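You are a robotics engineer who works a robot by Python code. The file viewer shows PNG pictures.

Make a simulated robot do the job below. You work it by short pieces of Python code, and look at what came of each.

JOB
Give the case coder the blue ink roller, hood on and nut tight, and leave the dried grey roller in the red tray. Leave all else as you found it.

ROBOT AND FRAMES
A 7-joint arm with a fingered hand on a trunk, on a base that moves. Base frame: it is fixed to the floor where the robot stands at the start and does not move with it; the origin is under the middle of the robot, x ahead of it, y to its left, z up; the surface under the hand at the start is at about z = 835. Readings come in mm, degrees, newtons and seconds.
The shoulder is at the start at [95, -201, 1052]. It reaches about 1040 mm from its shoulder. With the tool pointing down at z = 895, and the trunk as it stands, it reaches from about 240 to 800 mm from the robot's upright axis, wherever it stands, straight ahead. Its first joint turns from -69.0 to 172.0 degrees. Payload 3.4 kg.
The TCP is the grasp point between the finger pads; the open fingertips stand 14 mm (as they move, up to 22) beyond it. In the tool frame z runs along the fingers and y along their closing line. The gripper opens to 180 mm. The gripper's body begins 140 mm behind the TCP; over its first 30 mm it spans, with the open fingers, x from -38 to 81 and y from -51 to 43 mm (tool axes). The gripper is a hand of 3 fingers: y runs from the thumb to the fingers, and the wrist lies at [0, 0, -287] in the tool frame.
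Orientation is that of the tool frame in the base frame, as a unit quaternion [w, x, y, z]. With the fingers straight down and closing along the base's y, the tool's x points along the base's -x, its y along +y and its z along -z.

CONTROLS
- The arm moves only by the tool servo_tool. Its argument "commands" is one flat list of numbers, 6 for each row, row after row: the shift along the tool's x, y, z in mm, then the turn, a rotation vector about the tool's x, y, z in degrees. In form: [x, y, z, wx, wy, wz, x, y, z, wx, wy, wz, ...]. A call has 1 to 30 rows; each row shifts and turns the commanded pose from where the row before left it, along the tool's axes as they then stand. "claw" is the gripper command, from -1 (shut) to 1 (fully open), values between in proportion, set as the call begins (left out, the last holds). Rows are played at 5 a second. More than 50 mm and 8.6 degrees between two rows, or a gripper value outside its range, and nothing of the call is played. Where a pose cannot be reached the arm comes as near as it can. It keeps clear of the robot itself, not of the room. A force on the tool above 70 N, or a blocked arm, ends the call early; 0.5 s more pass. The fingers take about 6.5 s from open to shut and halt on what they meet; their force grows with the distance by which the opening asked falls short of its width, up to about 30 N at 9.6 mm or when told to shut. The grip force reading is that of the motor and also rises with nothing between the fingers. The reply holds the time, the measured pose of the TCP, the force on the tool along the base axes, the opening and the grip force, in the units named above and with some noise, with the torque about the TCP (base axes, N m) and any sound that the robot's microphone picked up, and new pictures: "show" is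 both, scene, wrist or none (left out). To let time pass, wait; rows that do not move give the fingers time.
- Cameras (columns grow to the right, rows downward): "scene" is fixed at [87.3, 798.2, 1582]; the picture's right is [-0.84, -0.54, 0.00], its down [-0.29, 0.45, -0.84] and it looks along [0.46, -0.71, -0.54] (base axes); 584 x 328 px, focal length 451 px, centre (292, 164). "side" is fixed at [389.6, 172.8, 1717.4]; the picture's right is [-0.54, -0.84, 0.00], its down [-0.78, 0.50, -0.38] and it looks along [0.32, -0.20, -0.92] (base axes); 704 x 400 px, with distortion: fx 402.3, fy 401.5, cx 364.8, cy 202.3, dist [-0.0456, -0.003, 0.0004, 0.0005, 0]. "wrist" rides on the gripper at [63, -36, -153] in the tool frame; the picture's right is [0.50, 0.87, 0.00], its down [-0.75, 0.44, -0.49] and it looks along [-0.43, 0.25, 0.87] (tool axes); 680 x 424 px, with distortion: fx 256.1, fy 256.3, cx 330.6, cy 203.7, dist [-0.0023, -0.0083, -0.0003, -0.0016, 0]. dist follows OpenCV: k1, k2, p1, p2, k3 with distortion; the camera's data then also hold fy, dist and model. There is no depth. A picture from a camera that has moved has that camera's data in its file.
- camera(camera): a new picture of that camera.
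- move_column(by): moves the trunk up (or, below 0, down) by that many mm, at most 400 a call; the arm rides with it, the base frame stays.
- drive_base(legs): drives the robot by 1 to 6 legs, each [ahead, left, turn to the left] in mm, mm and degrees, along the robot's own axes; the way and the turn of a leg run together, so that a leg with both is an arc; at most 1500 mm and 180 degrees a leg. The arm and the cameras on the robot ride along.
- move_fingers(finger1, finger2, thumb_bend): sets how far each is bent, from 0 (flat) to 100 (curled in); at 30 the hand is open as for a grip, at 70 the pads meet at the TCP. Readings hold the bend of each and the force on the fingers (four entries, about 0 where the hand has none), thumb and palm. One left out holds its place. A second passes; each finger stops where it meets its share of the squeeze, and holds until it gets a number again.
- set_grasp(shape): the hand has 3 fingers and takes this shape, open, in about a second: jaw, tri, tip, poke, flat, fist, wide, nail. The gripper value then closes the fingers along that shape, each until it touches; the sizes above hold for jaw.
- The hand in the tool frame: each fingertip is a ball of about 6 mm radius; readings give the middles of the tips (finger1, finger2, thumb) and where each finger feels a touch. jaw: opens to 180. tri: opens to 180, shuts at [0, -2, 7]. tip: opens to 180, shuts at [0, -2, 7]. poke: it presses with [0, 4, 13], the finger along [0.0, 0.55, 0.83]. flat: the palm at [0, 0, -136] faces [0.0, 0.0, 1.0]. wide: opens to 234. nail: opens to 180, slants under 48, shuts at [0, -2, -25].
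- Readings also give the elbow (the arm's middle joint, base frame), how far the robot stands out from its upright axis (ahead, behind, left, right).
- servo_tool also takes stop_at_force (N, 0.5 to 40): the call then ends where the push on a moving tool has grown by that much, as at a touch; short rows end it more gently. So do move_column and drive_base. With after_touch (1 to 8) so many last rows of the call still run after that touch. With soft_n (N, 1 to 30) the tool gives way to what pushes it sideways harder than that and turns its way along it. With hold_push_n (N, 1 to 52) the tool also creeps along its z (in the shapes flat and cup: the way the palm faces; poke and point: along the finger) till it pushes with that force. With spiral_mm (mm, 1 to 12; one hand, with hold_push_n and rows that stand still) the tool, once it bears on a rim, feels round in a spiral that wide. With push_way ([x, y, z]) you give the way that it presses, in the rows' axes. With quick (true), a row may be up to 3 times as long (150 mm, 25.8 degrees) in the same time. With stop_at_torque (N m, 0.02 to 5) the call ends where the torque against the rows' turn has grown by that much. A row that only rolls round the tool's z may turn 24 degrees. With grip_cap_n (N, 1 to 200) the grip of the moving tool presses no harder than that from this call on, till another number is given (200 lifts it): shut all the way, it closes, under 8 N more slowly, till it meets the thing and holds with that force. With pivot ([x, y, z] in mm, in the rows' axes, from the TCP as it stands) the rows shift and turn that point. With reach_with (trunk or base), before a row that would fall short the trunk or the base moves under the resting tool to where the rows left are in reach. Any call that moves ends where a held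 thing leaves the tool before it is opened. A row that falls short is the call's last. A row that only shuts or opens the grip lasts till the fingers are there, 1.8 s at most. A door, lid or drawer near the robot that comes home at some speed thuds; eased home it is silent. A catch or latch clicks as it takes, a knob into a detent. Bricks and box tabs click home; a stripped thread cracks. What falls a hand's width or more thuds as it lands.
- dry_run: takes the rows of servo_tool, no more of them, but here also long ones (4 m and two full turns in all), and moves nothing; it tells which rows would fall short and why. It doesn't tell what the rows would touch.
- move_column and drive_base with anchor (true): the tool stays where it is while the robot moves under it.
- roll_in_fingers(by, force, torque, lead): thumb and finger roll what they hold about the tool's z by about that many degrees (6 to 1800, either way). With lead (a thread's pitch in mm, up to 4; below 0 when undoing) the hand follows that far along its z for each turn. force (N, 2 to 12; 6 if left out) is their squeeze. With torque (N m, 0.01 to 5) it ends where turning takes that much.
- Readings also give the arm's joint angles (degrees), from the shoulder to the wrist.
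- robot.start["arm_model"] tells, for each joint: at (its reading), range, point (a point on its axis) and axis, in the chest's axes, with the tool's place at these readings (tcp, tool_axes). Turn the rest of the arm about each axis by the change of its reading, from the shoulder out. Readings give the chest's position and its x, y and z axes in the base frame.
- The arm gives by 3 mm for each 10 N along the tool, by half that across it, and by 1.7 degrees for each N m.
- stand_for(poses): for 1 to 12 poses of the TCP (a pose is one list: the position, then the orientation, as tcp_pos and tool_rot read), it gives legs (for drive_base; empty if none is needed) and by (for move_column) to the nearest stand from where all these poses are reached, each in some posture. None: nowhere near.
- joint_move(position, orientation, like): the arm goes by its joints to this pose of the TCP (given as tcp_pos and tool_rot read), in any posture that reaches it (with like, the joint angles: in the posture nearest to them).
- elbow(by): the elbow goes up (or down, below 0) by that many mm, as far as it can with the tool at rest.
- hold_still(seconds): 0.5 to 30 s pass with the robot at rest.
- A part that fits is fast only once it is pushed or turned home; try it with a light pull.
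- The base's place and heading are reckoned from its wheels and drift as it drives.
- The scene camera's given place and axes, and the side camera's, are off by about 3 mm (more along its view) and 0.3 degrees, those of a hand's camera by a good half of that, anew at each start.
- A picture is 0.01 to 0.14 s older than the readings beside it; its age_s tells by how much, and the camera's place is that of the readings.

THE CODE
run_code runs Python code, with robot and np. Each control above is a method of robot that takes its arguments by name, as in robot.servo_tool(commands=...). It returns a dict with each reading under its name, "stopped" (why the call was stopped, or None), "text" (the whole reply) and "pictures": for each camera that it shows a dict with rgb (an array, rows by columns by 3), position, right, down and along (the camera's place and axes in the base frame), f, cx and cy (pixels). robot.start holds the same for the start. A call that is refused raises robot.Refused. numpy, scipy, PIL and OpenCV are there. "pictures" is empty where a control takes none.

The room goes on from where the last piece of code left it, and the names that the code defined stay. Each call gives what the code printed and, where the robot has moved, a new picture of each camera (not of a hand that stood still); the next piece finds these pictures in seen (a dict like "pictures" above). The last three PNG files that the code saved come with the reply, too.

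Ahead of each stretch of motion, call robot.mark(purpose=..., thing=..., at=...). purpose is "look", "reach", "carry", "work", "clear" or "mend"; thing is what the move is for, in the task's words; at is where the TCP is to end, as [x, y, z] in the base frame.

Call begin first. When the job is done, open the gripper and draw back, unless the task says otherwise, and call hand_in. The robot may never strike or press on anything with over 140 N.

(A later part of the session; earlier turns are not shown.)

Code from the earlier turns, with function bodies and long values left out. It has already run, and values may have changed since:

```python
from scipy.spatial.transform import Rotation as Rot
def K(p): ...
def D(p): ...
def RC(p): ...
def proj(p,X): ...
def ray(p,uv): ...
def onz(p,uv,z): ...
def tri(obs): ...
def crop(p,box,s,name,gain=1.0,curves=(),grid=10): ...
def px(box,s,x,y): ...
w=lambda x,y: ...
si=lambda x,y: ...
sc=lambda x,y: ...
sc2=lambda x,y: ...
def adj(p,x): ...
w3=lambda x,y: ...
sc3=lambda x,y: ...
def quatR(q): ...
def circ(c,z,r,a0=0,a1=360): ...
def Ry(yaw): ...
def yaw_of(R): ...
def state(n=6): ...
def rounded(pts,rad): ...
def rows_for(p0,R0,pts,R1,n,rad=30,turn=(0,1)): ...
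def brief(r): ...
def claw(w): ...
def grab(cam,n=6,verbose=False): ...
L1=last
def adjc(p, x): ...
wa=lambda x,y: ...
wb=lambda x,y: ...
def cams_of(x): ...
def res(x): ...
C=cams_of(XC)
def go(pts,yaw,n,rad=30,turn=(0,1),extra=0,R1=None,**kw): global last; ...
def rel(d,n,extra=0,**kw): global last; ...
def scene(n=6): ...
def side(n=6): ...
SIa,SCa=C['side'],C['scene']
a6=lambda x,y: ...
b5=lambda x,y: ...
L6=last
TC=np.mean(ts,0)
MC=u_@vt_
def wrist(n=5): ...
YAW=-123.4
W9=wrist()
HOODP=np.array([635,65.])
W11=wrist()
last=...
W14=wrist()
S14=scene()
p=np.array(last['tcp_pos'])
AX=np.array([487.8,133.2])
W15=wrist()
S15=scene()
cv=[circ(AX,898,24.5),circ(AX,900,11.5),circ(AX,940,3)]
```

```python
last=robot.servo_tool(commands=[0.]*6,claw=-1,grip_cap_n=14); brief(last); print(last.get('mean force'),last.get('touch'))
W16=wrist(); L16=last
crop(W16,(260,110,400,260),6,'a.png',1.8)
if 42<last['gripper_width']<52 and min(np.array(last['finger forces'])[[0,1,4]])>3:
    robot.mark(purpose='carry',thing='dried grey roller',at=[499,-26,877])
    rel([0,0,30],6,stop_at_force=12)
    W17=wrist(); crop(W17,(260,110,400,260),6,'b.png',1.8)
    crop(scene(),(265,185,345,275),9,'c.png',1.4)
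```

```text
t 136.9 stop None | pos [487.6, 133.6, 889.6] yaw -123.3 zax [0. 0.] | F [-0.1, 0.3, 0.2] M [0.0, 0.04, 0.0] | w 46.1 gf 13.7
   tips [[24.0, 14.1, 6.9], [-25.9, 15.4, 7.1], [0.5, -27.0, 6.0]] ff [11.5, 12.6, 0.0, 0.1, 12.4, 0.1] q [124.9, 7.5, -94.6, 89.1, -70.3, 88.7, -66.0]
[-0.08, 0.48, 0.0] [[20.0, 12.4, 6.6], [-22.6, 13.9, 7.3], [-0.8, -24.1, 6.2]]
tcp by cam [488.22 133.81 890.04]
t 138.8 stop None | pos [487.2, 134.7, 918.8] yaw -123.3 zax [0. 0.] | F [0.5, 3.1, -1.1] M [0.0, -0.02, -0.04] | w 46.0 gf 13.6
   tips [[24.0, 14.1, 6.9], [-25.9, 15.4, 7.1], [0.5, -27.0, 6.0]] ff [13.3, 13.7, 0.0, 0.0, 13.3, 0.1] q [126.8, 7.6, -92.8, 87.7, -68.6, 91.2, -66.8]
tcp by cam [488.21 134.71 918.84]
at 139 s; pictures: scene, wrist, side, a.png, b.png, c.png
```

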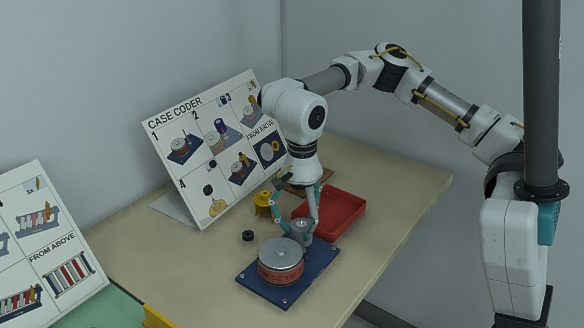

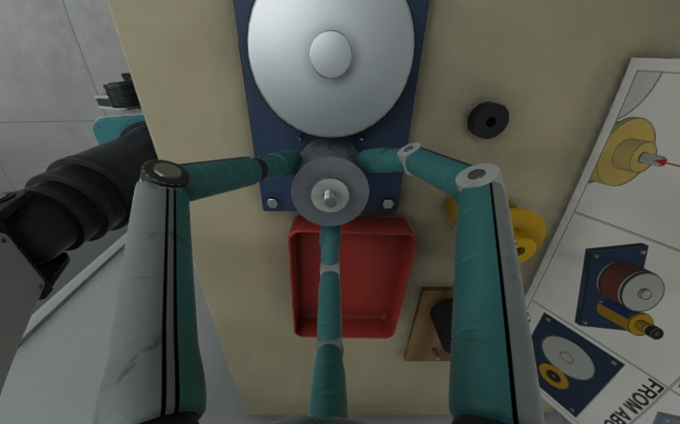

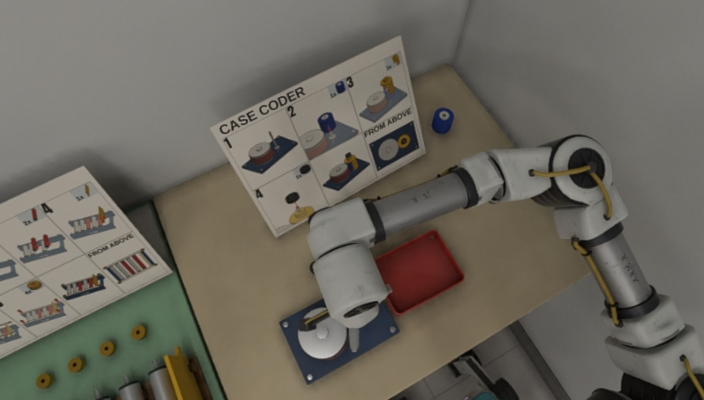

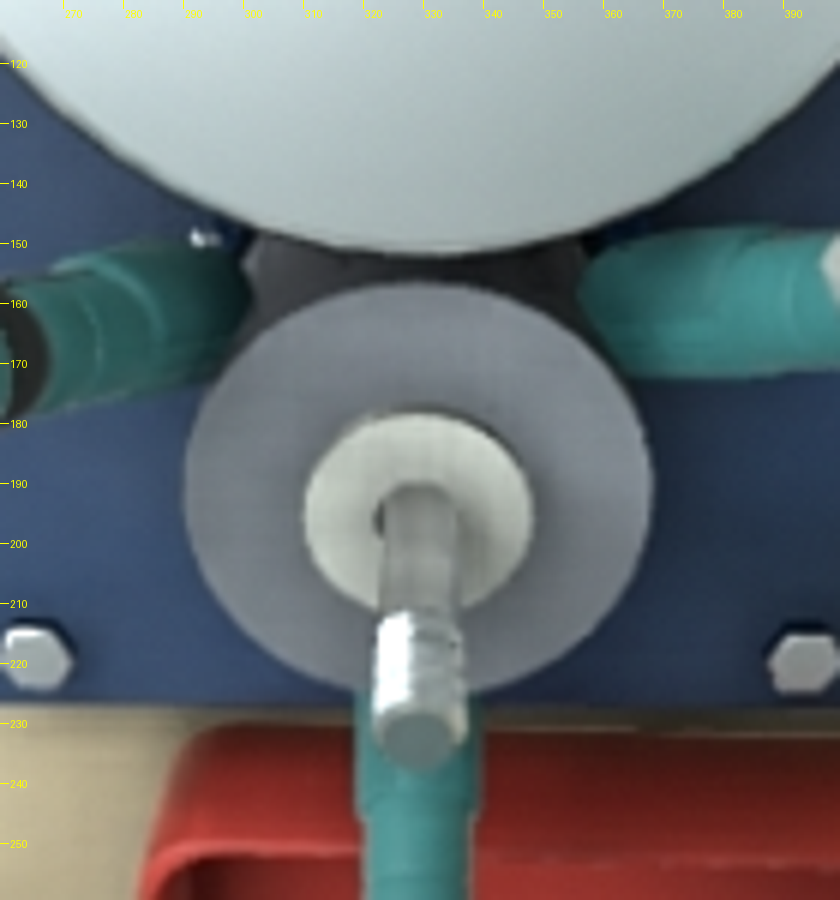

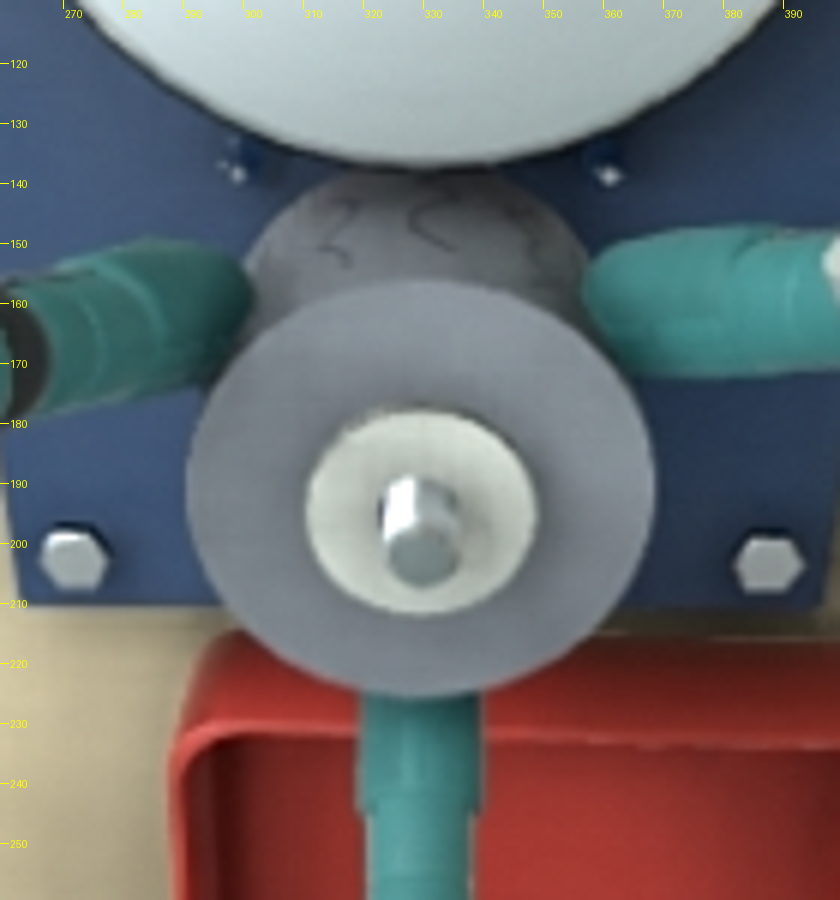

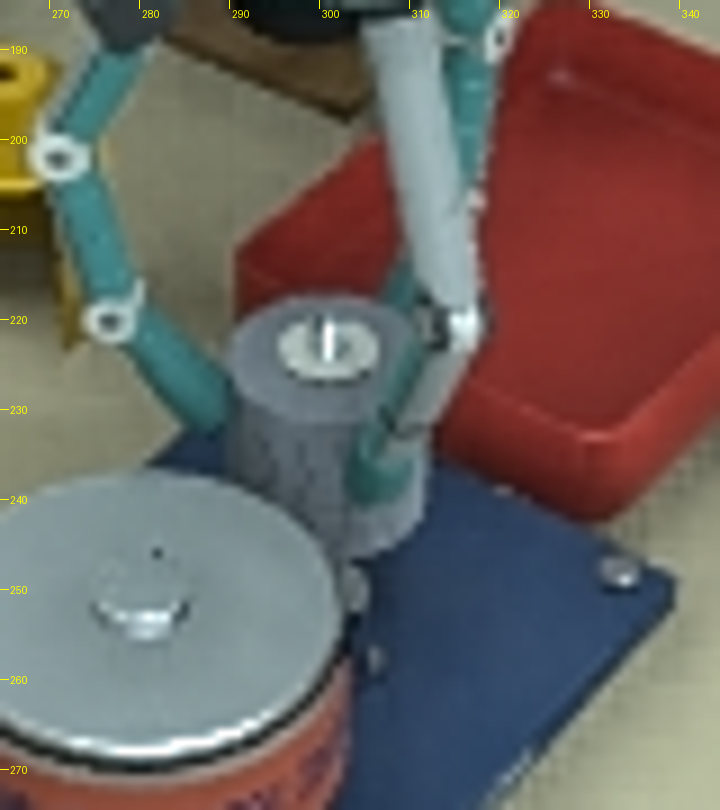

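```python
TRAY=np.array([500,-26.])
p=np.array(last['tcp_pos'])
go([[p[0]+0.3,p[1]+0.5,1025],[*TRAY,1010],[*TRAY,886]],YAW-10,22,rad=[30,60],turn=(0.3,0.9))
W18=wrist(); S18=scene(); SI18=side()
crop(S18,(265,165,375,275),9,'c.png',1.4)
crop(W18,(250,0,450,240),5,'a.png',1.8)
if not last['stopped']:
    rel([0,0,-16],8,stop_at_force=2.5)
```

```text
t 143.7 stop None | pos [499.4, -26.9, 886.3] yaw -133.6 zax [-0.21 -0.09] | F [0.7, -0.1, 0.1] M [0.03, 0.05, -0.01] | w 45.6 gf 13.9
   tips [[23.0, 14.1, 7.3], [-25.9, 15.4, 7.1], [0.5, -27.0, 6.0]] ff [11.9, 13.6, 0.0, 0.1, 12.7, 0.0] q [124.8, 31.1, -95.0, 104.6, -72.6, 91.2, -63.4]
tcp by cam [498.88 -27.73 886.12]
t 145.8 stop stopped in row 8: the force on the tool changed by as much as was asked; the commanded pose now lies on the row's line, as far along as the tool got | pos [498.2, -26.3, 877.5] yaw -133.6 zax [-0.06 -0.15] | F [0.3, 0.0, 0.8] M [-0.04, 0.0, 0.0] | w 46.1 gf 13.7
   tips [[23.0, 14.1, 7.3], [-26.6, 14.8, 7.1], [0.5, -27.0, 6.0]] ff [11.5, 14.4, 0.0, 0.0, 13.3, 0.1] q [123.9, 31.1, -95.3, 104.9, -73.5, 90.6, -63.2]
at 146 s; pictures: scene, wrist, side, c.png, a.png
```

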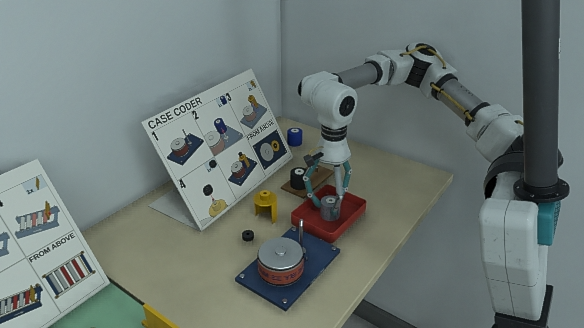

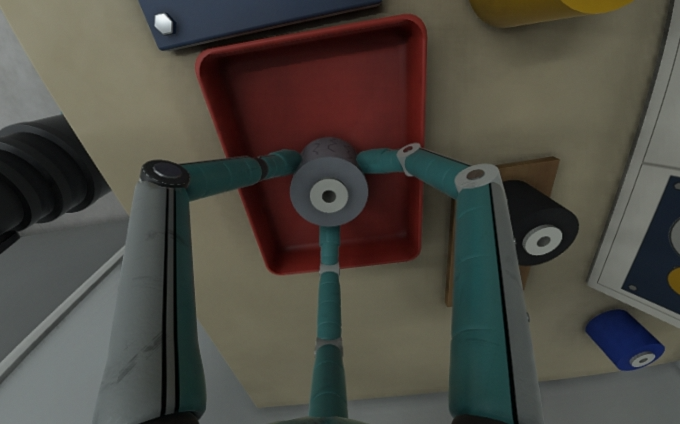

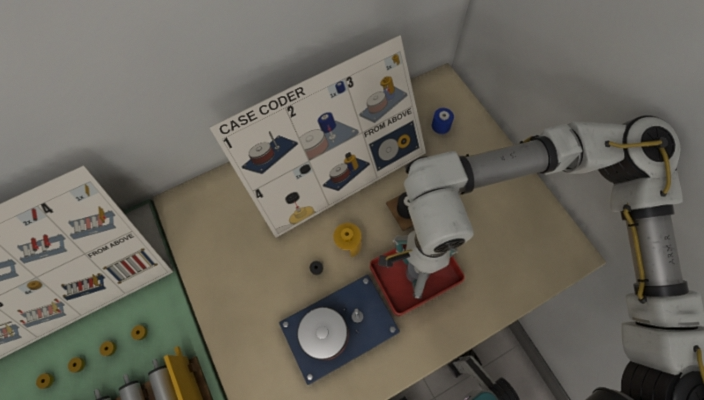

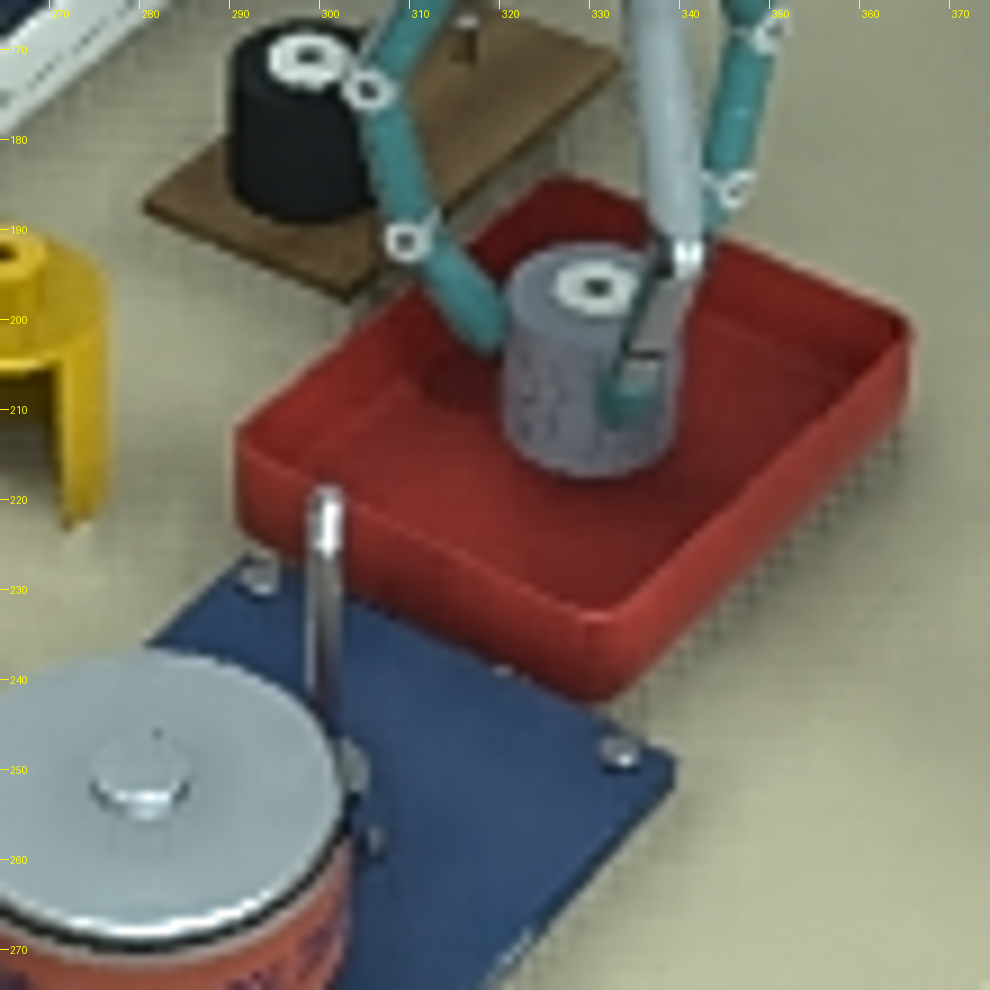

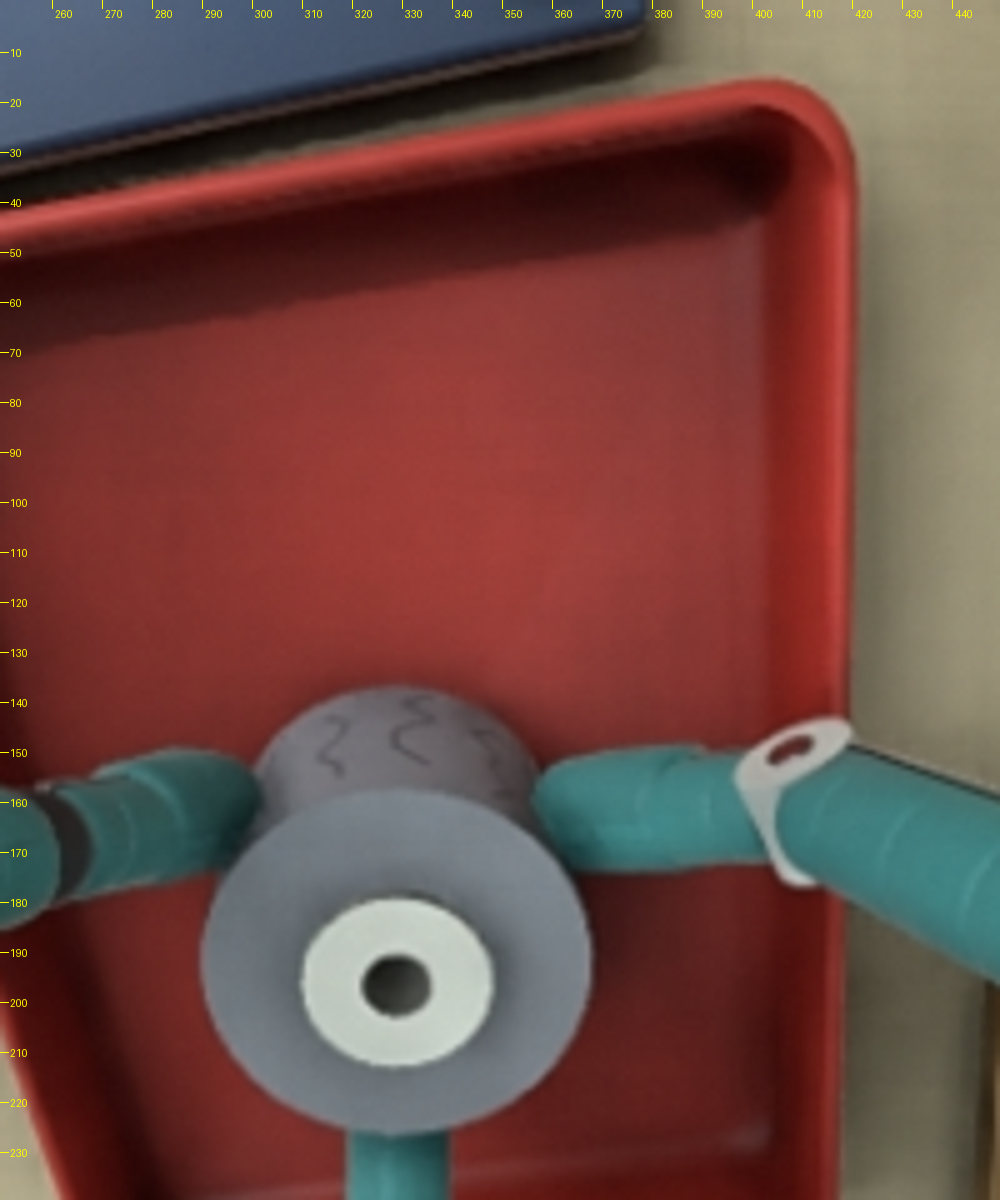

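```python
robot.mark(purpose='clear',thing='dried grey roller',at=[498,-26,930])
last=robot.servo_tool(commands=[0.]*6,claw=claw(63)); brief(last); print(last['elbow'],last['stands out'])
W19=wrist(); S19=scene(); SI19=side()
crop(W19,(560,270,680,390),8,'a.png',1.8,[circ([779.3,-303.7],885,12),circ([779.3,-303.7],837,25)])
crop(SI19,(380,0,704,400),3,'b.png',1.8,grid=20)
crop(S19,(230,0,584,328),3,'c.png',1.5,grid=20)
# knuckles in the tool frame
HC={'position':TC,'right':MC[0],'down':MC[1],'along':MC[2],**{k:W19[k] for k in['f','fy','cx','cy','dist']}}
for uv,ang in[((152,170),-90),((492,172),30),((422,145),30)]:
    o,d=ray(HC,uv); n=np.array([-np.sin(np.radians(ang)),np.cos(np.radians(ang)),0]); X=o-d*(o@n)/(d@n); print(X,np.hypot(*X[:2]))
```

```text
t 146.9 stop None | pos [498.1, -25.8, 876.6] yaw -133.6 zax [-0.21 -0.09] | F [-0.2, -0.1, 0.5] M [0.01, 0.01, 0.0] | w 63.8 gf 0.0
   tips [[32.3, 19.6, 7.0], [-32.9, 19.0, 6.7], [0.4, -36.1, 7.2]] ff [0.0, 0.1, 0.1, 0.1, 0.0, 0.0] q [123.9, 31.1, -95.3, 105.1, -73.5, 90.6, -63.0]
[426.2, -370.7, 1154.0] [608.0, 255.0, 237.0, 443.0]
tcp by cam [498.98 -26.33 876.82]
[  0.   -76.21 -65.  ] 76.21017088066603
[ 63.09  36.43 -62.46] 72.85320708214496
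[53.72 31.02 -8.41] 62.031124651231195
at 147 s; pictures: scene, wrist, side, a.png, b.png, c.png
```

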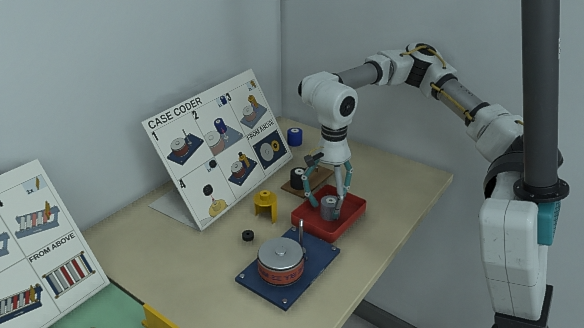

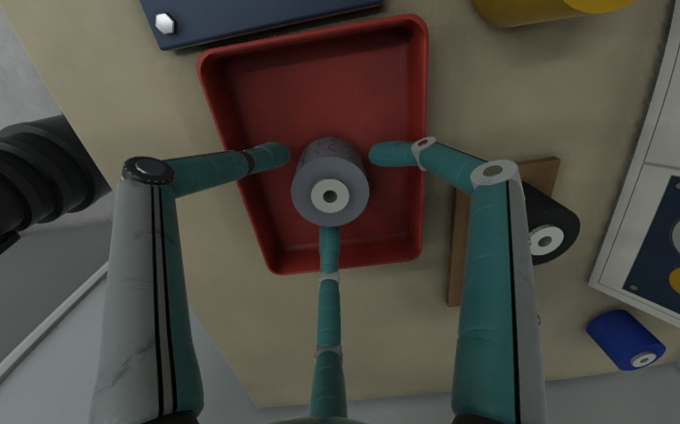

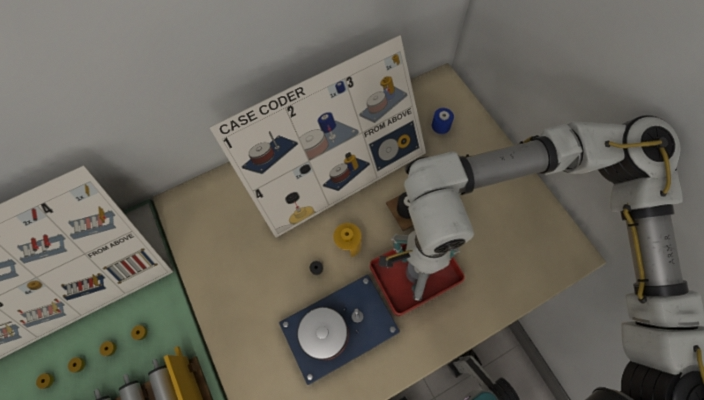

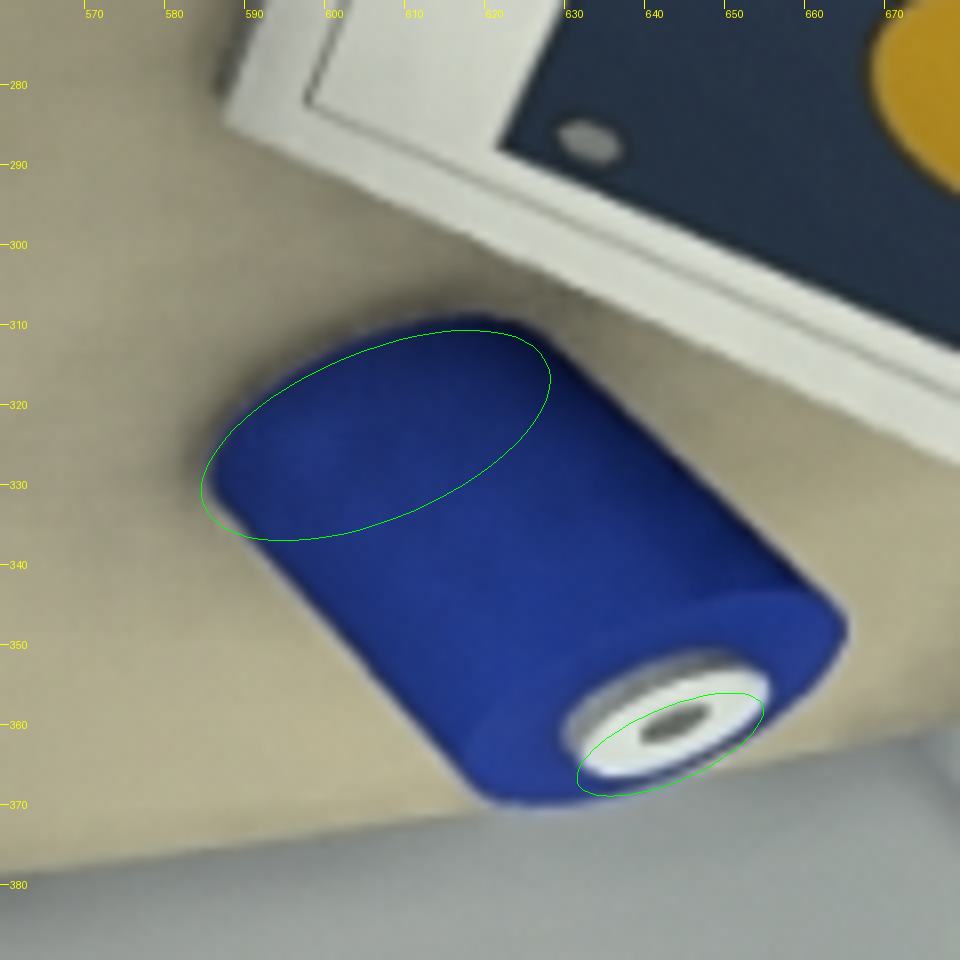

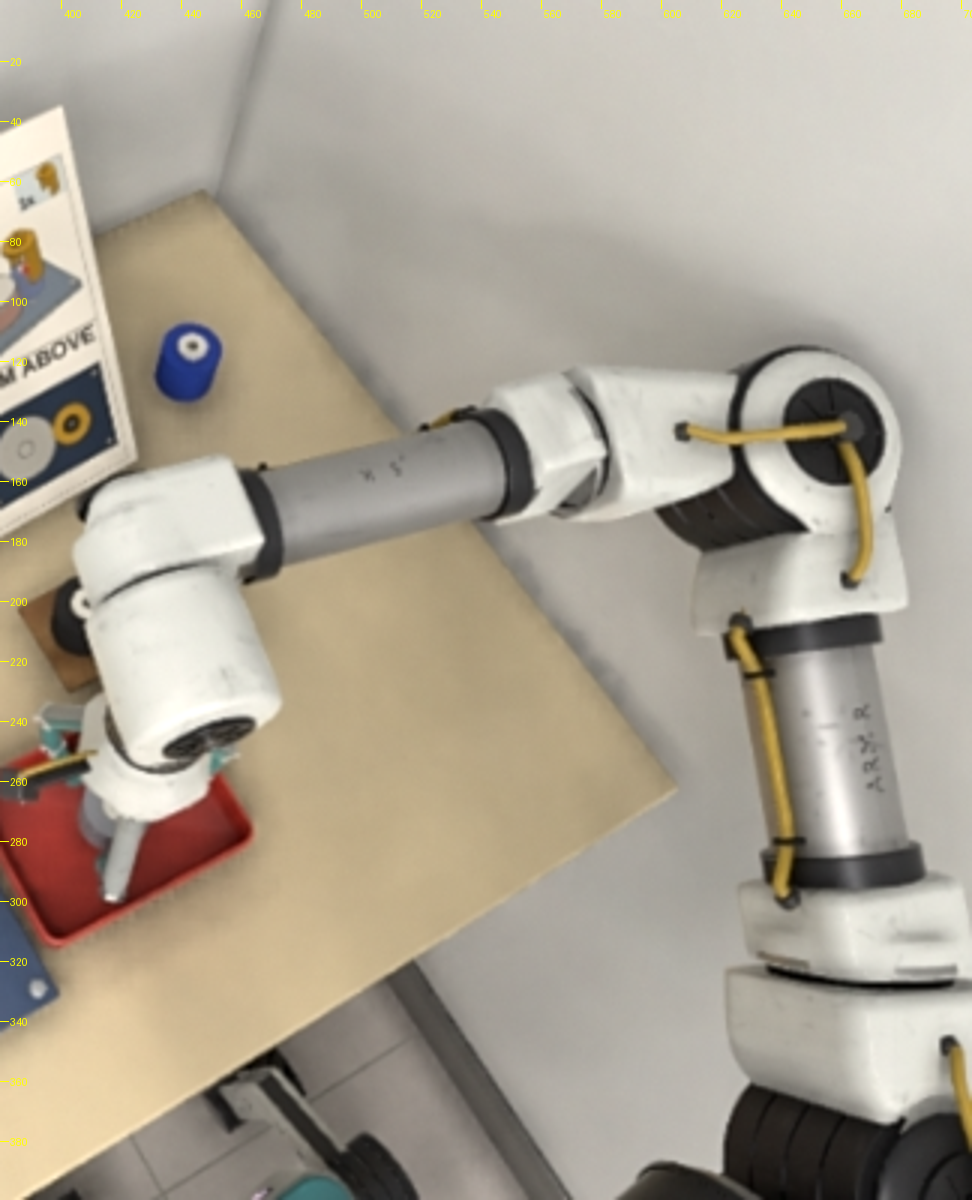

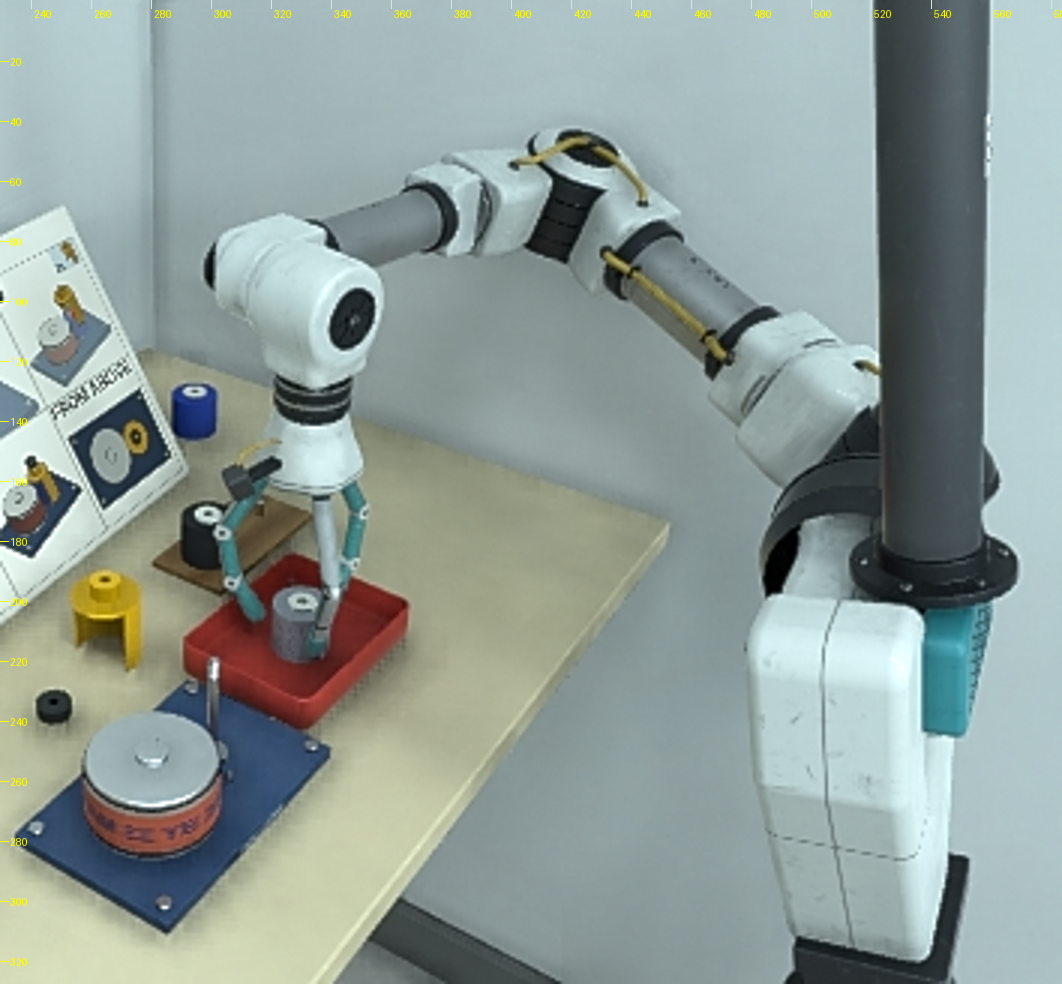

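```python
b3=lambda x,y:px((380,0),3,x,y); c3=lambda x,y:px((230,0),3,x,y)
def plane(p,a,b):
    o,d1=ray(p,a);_,d2=ray(p,b); n=np.cross(d1,d2); n/=np.linalg.norm(n); return n,n@o
n1,d1=plane(SI19,b3(270,0),b3(222,180)); n2,d2=plane(S19,c3(152,10),c3(156,340))
for z in(835,1000,1150): print('corner',np.linalg.solve([n1,n2,[0,0,1]],[d1,d2,z]))
print('baseboard floor',onz(SI19,b3(386,980),0),onz(SI19,b3(532,1198),0))
n1,d1=plane(SI19,b3(413,962),b3(570,1198)); n2,d2=plane(S19,c3(402,898),c3(562,982))
for x in(200,300,400): print('baseboard top',np.linalg.solve([n1,n2,[1,0,0]],[d1,d2,x]))
print('table corners',onz(SI19,b3(678,792),835),onz(SI19,b3(204,190),835))
print('blue',tri([(W19,px((560,270),8,675,723)),(SIa,px((415,95),16,468,326)),(SCa,sc3(225,138))]))
print(last['text'])
```

```text
corner [ 956.9  -491.15  835.  ]
corner [ 950.32 -481.54 1000.  ]
corner [ 944.34 -472.8  1150.  ]
baseboard floor [ 211.2  -410.84    0.  ] [-108.92 -394.87    0.  ]
baseboard top [ 200.   -417.57  106.98]
baseboard top [ 300.   -423.63  107.12]
baseboard top [ 400.   -429.69  107.26]
table corners [ 282.23 -403.74  835.  ] [ 937.25 -447.46  835.  ]
blue (array([ 780.89, -304.34,  883.22]), [1.7, 1.2, 1.0])
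t: 146.9
tcp_pos: [498.1, -25.8, 876.6]
tool_rot: [0.0, 0.919, 0.394, -0.002]
ft_force: [-0.2, -0.1, 0.5]
mean force: [-0.2, 0.13, 0.47]
moment: [0.01, 0.01, 0.0]
gripper_width: 63.8
gripper_force: 0.0
shape: tip
bend: [56.0, 56.0, 56.0]
finger forces: [0.0, 0.1, 0.1, 0.1, 0.0, 0.0]
fingertips: [[32.3, 19.6, 7.0], [-32.9, 19.0, 6.7], [0.4, -36.1, 7.2]]
joint angles: [123.9, 31.1, -95.3, 105.1, -73.5, 90.6, -63.0]
elbow: [426.2, -370.7, 1154.0]
joints allow a turn about the tool's z of: [260.0, -110.0]
trunk travel left (down, up): [-158.0, 385.0]
robot x, y, heading: [-0.2, -0.6, -0.1]
stands out: [608.0, 255.0, 237.0, 443.0]
chest position: [83.2, -2.4, 1051.0]
chest axes: [[0.9646, 0.0008, -0.2636], [0.0, 1.0, 0.0032], [0.2636, -0.0031, 0.9646]]
at 147 s; pictures: none, as the robot has not moved
```

```python
AM=robot.start['arm_model']; Q0=np.array(AM['at']); PT=np.array(AM['point']); AXS=np.array(AM['axis']); AXS/=np.linalg.norm(AXS,axis=1)[:,None]
def fk(q,r):
    Rc=np.array(r['chest axes']).T; pc=np.array(r['chest position'])
    R=np.eye(3);t=np.zeros(3);pts=[];axs=[]
    for i in range(7):
        pts.append(Rc@(R@PT[i]+t)+pc); axs.append(Rc@R@AXS[i])
        Ri=Rot.from_rotvec(AXS[i]*np.radians(q[i]-Q0[i])).as_matrix()
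        t=R@(PT[i]-Ri@PT[i])+t; R=R@Ri
    return Rc@(R@np.array(AM['tcp'])+t)+pc, Rc@R@np.array(AM['tool_axes']).T, np.array(pts), np.array(axs)
for r in (L1,L6,L16,last):
    p,R,pts,axs=fk(r['joint angles'],r); print(p,r['tcp_pos'],pts[3],r['elbow'],axs[3])
def jac(q,r):
    p,R,pts,axs=fk(q,r); return np.r_[np.cross(axs,p-pts).T,axs.T*300],p,R,pts
def ik(q,r,pt,Rt):
    q=np.array(q,float)
    for i in range(6):
        J,p,R,_=jac(q,r); e=np.r_[pt-p,300*Rot.from_matrix(Rt@R.T).as_rotvec()]; q+=np.degrees(np.linalg.pinv(J)@e)
    return q
def sim(q,r,pts,yaw,n=16,rad=50,turn=(0,1),every=3):
    p,R,_,_=fk(q,r); rows=np.array(rows_for(p,R,pts,Ry(yaw),n,rad,turn)).reshape(-1,6)
    for k,row in enumerate(rows):
        p=p+R@row[:3]; R=R@Rot.from_rotvec(np.radians(row[3:])).as_matrix(); q=ik(q,r,p,R)
        if k%every==every-1 or k==n-1: print('  ',p.round(),'elbow',fk(q,r)[2][3].round(),'q',q.round())
    return q
print('replay to tray'); sim(L16['joint angles'],last,[[488,134,1025],[500,-26,1010],[498,-26,877]],-133.6)
def raise_elbow(q,r,by):
    q=np.array(q,float); p,R,pts,_=fk(q,r); z1=pts[3][2]+by
    for i in range(400):
        J,_,_,pts=jac(q,r); nv=np.linalg.svd(J)[2][-1]
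        dz=fk(q+nv,r)[2][3][2]-pts[3][2]
        if pts[3][2]>=z1 or abs(dz)<0.1: break
        q=ik(q+nv*np.sign(dz),r,p,R)
    return q
for by in(0,80,120,150):
    q=raise_elbow(last['joint angles'],last,by); print('by',by,q.round(),fk(q,last)[2][3].round())
    sim(q,last,[[498,-26,960],[700,-290,960],[781,-304,950],[781,-304,875]],-130)
```

```text
[483.99 136.13 974.8 ] [488.2, 135.0, 971.3] [ 454.81 -212.92 1191.98] [454.8, -215.5, 1190.7] [-0.37 -0.09  0.93]
[621.8  156.29 861.15] [626.0, 154.1, 859.0] [ 476.33 -167.51 1115.44] [474.7, -172.3, 1116.2] [-0.18  0.01  0.98]
[483.35 135.94 893.94] [487.6, 133.6, 889.6] [ 459.91 -219.41 1179.69] [459.9, -220.3, 1176.5] [-0.33  0.08  0.94]
[494.82 -23.95 879.1 ] [498.1, -25.8, 876.6] [ 426.09 -372.51 1155.49] [426.2, -370.7, 1154.0] [-0.28  0.08  0.96]
replay to tray
   [486. 135. 946.] elbow [ 451. -218. 1201.] q [129.   7. -92.  86. -67.  93. -67.]
   [ 490.  109. 1019.] elbow [ 434. -236. 1232.] q [134.  10. -89.  82. -62. 100. -68.]
   [ 496.   25. 1015.] elbow [ 423. -315. 1222.] q [133.  22. -89.  91. -63. 101. -69.]
   [499. -26. 961.] elbow [ 415. -368. 1190.] q [129.  30. -91.  99. -67.  97. -68.]
   [498. -26. 886.] elbow [ 424. -375. 1157.] q [124.  32. -95. 104. -73.  91. -64.]
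   [498. -26. 877.] elbow [ 425. -375. 1153.] q [124.  32. -95. 105. -74.  90. -64.]
by 0 [124.  31. -95. 105. -74.  91. -63.] [ 426. -373. 1155.]
   [507. -38. 950.] elbow [ 413. -377. 1184.] q [129.  32. -92. 100. -69.  97. -68.]
   [ 576. -127.  960.] elbow [ 390. -422. 1169.] q [128.  40. -93.  90. -72. 101. -86.]
   [ 645. -218.  960.] elbow [ 380. -440. 1157.] q [ 127.   43.  -95.   76.  -77.  104. -104.]
   [ 728. -294.  956.] elbow [ 403. -411. 1154.] q [ 125.   38.  -97.   52.  -81.  104. -125.]
   [ 781. -304.  888.] elbow [ 435. -373. 1121.] q [ 118.   31.  -98.   37.  -82.   98. -134.]
   [ 781. -304.  875.] elbow [ 435. -377. 1115.] q [ 117.   32.  -98.   38.  -82.   97. -134.]
by 80 [ 140.   28. -115.  106.  -62.   76.  -69.] [ 395. -358. 1237.]
   [507. -38. 950.] elbow [ 375. -369. 1257.] q [ 144.   30. -113.  101.  -58.   84.  -75.]
   [ 576. -127.  960.] elbow [ 361. -412. 1234.] q [ 143.   37. -115.   91.  -61.   90.  -91.]
   [ 645. -218.  960.] elbow [ 360. -431. 1213.] q [ 140.   41. -117.   77.  -64.   93. -108.]
   [ 728. -294.  956.] elbow [ 392. -404. 1193.] q [ 134.   36. -119.   53.  -65.   96. -127.]
   [ 781. -304.  888.] elbow [ 430. -368. 1149.] q [ 125.   30. -120.   38.  -65.   92. -136.]
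   [ 781. -304.  875.] elbow [ 430. -371. 1144.] q [ 124.   30. -120.   39.  -65.   91. -135.]
by 120 [ 148.   25. -125.  107.  -56.   69.  -73.] [ 375. -341. 1276.]
   [507. -38. 950.] elbow [ 352. -355. 1293.] q [ 152.   27. -123.  101.  -51.   78.  -79.]
   [ 576. -127.  960.] elbow [ 345. -399. 1267.] q [ 150.   35. -126.   92.  -55.   84.  -94.]
   [ 645. -218.  960.] elbow [ 349. -419. 1242.] q [ 147.   38. -129.   78.  -57.   88. -110.]
   [ 728. -294.  956.] elbow [ 386. -396. 1214.] q [ 139.   34. -130.   53.  -57.   92. -129.]
   [ 781. -304.  888.] elbow [ 428. -363. 1164.] q [ 128.   28. -130.   39.  -55.   89. -137.]
   [ 781. -304.  875.] elbow [ 428. -366. 1159.] q [ 127.   29. -130.   40.  -56.   88. -136.]
by 150 [ 153.   22. -133.  107.  -49.   64.  -78.] [ 357. -322. 1306.]
   [507. -38. 950.] elbow [ 333. -339. 1320.] q [ 158.   25. -131.  102.  -45.   73.  -84.]
   [ 576. -127.  960.] elbow [ 331. -384. 1294.] q [ 156.   32. -135.   93.  -49.   79.  -98.]
   [ 645. -218.  960.] elbow [ 341. -406. 1265.] q [ 151.   35. -138.   78.  -51.   84. -113.]
   [ 728. -294.  956.] elbow [ 382. -387. 1230.] q [ 142.   32. -139.   54.  -50.   89. -131.]
   [ 781. -304.  888.] elbow [ 427. -357. 1175.] q [ 130.   27. -139.   40.  -48.   86. -138.]
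   [ 781. -304.  875.] elbow [ 427. -359. 1171.] q [ 130.   27. -139.   41.  -48.   85. -138.]
at 147 s; pictures: none, as the robot has not moved
```

```python
def shifted(r,d):
    q=dict(r); q['chest position']=np.array(r['chest position'])+[d[0],d[1],0]; return q
for d in[(0,100),(20,130),(30,160),(40,180)]:
    r2=shifted(last,d); q=np.array(last['joint angles'],float); p,R,_,_=fk(q,last)
    q=ik(q,last,p+[0,0,70],R)
    for f in np.linspace(0,1,8): q=ik(q,shifted(last,np.array(d)*f),p+[0,0,70],R)
    print(d,q.round(),fk(q,r2)[2][3].round())
    sim(q,r2,[[700,-290,960],[777,-302,950],[777,-302,878]],-130,every=2)
    print(robot.dry_run(commands=rows_for(last['tcp_pos'],quatR(last['tool_rot']),[[781-d[0],-304-d[1],960],[781-d[0],-304-d[1],875]],Ry(-130),12))['text'])
print('box',onz(C['w1'],(225,410),0),onz(C['w1'],(225,410),300),onz(C['w1'],(305,385),300),onz(C['w1'],(277,345),0))
crop(C['w1'],(180,200,680,424),2.5,'a.png',1.8,grid=20)
crop(W9,(0,0,260,424),2.5,'b.png',1.8,grid=20)
```

```text
(0, 100) [129.  45. -92. 106. -69. 100. -73.] [ 368. -349. 1167.]
   [515. -50. 950.] elbow [ 359. -361. 1160.] q [129.  47. -92. 103. -71. 101. -79.]
   [ 556. -103.  952.] elbow [ 346. -377. 1151.] q [128.  50. -93.  96. -74. 103. -90.]
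   [ 597. -156.  955.] elbow [ 340. -385. 1145.] q [ 128.   52.  -94.   87.  -77.  105. -102.]
   [ 638. -209.  957.] elbow [ 343. -383. 1144.] q [ 127.   52.  -95.   76.  -80.  105. -113.]
   [ 679. -262.  959.] elbow [ 355. -372. 1145.] q [ 127.   49.  -96.   62.  -82.  106. -126.]
   [ 735. -295.  955.] elbow [ 393. -329. 1148.] q [ 125.   41.  -98.   41.  -84.  105. -139.]
   [ 776. -302.  911.] elbow [ 427. -286. 1128.] q [ 120.   33.  -98.   25.  -85.  101. -148.]
   [ 777. -302.  878.] elbow [ 424. -297. 1112.] q [ 117.   35.  -98.   29.  -84.   98. -146.]
every row is in reach
fingertips at the last pose, as now bent (base frame): [[816.0, -393.0, 869.0], [774.0, -443.0, 869.0], [753.0, -382.0, 869.0]]
(20, 130) [130.  50. -92. 111. -69. 101. -74.] [ 364. -346. 1159.]
   [515. -50. 950.] elbow [ 355. -357. 1153.] q [129.  52. -92. 107. -71. 102. -80.]
   [ 556. -103.  952.] elbow [ 341. -371. 1143.] q [129.  56. -93.  99. -74. 105. -92.]
   [ 597. -156.  955.] elbow [ 336. -376. 1138.] q [ 128.   57.  -93.   90.  -77.  106. -103.]
   [ 638. -209.  957.] elbow [ 340. -374. 1137.] q [ 128.   56.  -94.   79.  -81.  107. -115.]
   [ 679. -262.  959.] elbow [ 354. -362. 1139.] q [ 127.   54.  -96.   65.  -84.  107. -127.]
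   [ 735. -295.  955.] elbow [ 393. -323. 1145.] q [ 125.   46.  -97.   45.  -86.  106. -140.]
   [ 776. -302.  911.] elbow [ 427. -288. 1127.] q [ 120.   39.  -97.   31.  -86.  101. -148.]
   [ 777. -302.  878.] elbow [ 424. -297. 1111.] q [ 118.   41.  -97.   34.  -86.   98. -146.]
every row is in reach
fingertips at the last pose, as now bent (base frame): [[796.0, -423.0, 870.0], [754.0, -473.0, 869.0], [733.0, -412.0, 869.0]]
(30, 160) [130.  55. -91. 113. -69. 102. -77.] [ 351. -338. 1151.]
   [515. -50. 950.] elbow [ 342. -347. 1144.] q [130.  57. -92. 109. -71. 104. -83.]
   [ 556. -103.  952.] elbow [ 330. -358. 1135.] q [129.  60. -92. 101. -75. 106. -95.]
   [ 597. -156.  955.] elbow [ 327. -361. 1131.] q [ 129.   61.  -93.   91.  -78.  107. -106.]
   [ 638. -209.  957.] elbow [ 333. -357. 1131.] q [ 128.   60.  -94.   79.  -82.  108. -118.]
   [ 679. -262.  959.] elbow [ 350. -344. 1135.] q [ 128.   56.  -95.   65.  -85.  108. -130.]
   [ 735. -295.  955.] elbow [ 393. -305. 1142.] q [ 126.   48.  -96.   44.  -87.  106. -143.]
   [ 776. -302.  911.] elbow [ 429. -270. 1125.] q [ 120.   41.  -97.   31.  -87.  102. -151.]
   [ 777. -302.  878.] elbow [ 425. -279. 1109.] q [ 118.   43.  -97.   34.  -86.   99. -149.]
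every row is in reach
fingertips at the last pose, as now bent (base frame): [[786.0, -453.0, 869.0], [744.0, -503.0, 869.0], [723.0, -442.0, 869.0]]
(40, 180) [131.  59. -91. 114. -69. 103. -78.] [ 344. -333. 1144.]
   [515. -50. 950.] elbow [ 335. -341. 1137.] q [130.  61. -91. 111. -71. 105. -84.]
   [ 556. -103.  952.] elbow [ 323. -350. 1129.] q [129.  63. -92. 102. -75. 107. -96.]
   [ 597. -156.  955.] elbow [ 322. -351. 1126.] q [ 129.   64.  -93.   92.  -79.  108. -108.]
   [ 638. -209.  957.] elbow [ 330. -346. 1127.] q [ 128.   62.  -94.   80.  -82.  109. -120.]
   [ 679. -262.  959.] elbow [ 348. -333. 1132.] q [ 128.   59.  -95.   65.  -86.  108. -132.]
   [ 735. -295.  955.] elbow [ 393. -295. 1140.] q [ 126.   50.  -96.   45.  -88.  107. -145.]
   [ 776. -302.  911.] elbow [ 430. -261. 1124.] q [ 121.   43.  -97.   31.  -88.  102. -152.]
   [ 777. -302.  878.] elbow [ 426. -270. 1108.] q [ 118.   45.  -96.   34.  -87.   99. -151.]
every row is in reach
fingertips at the last pose, as now bent (base frame): [[776.0, -473.0, 869.0], [734.0, -523.0, 869.0], [713.0, -462.0, 869.0]]
box [-1280.6   2488.06     0.  ] [-793.4 1850.3  300. ] [-822.74 1191.69  300.  ] [-752.22 1427.95    0.  ]
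at 147 s; pictures: scene, wrist, side, a.png, b.png
```

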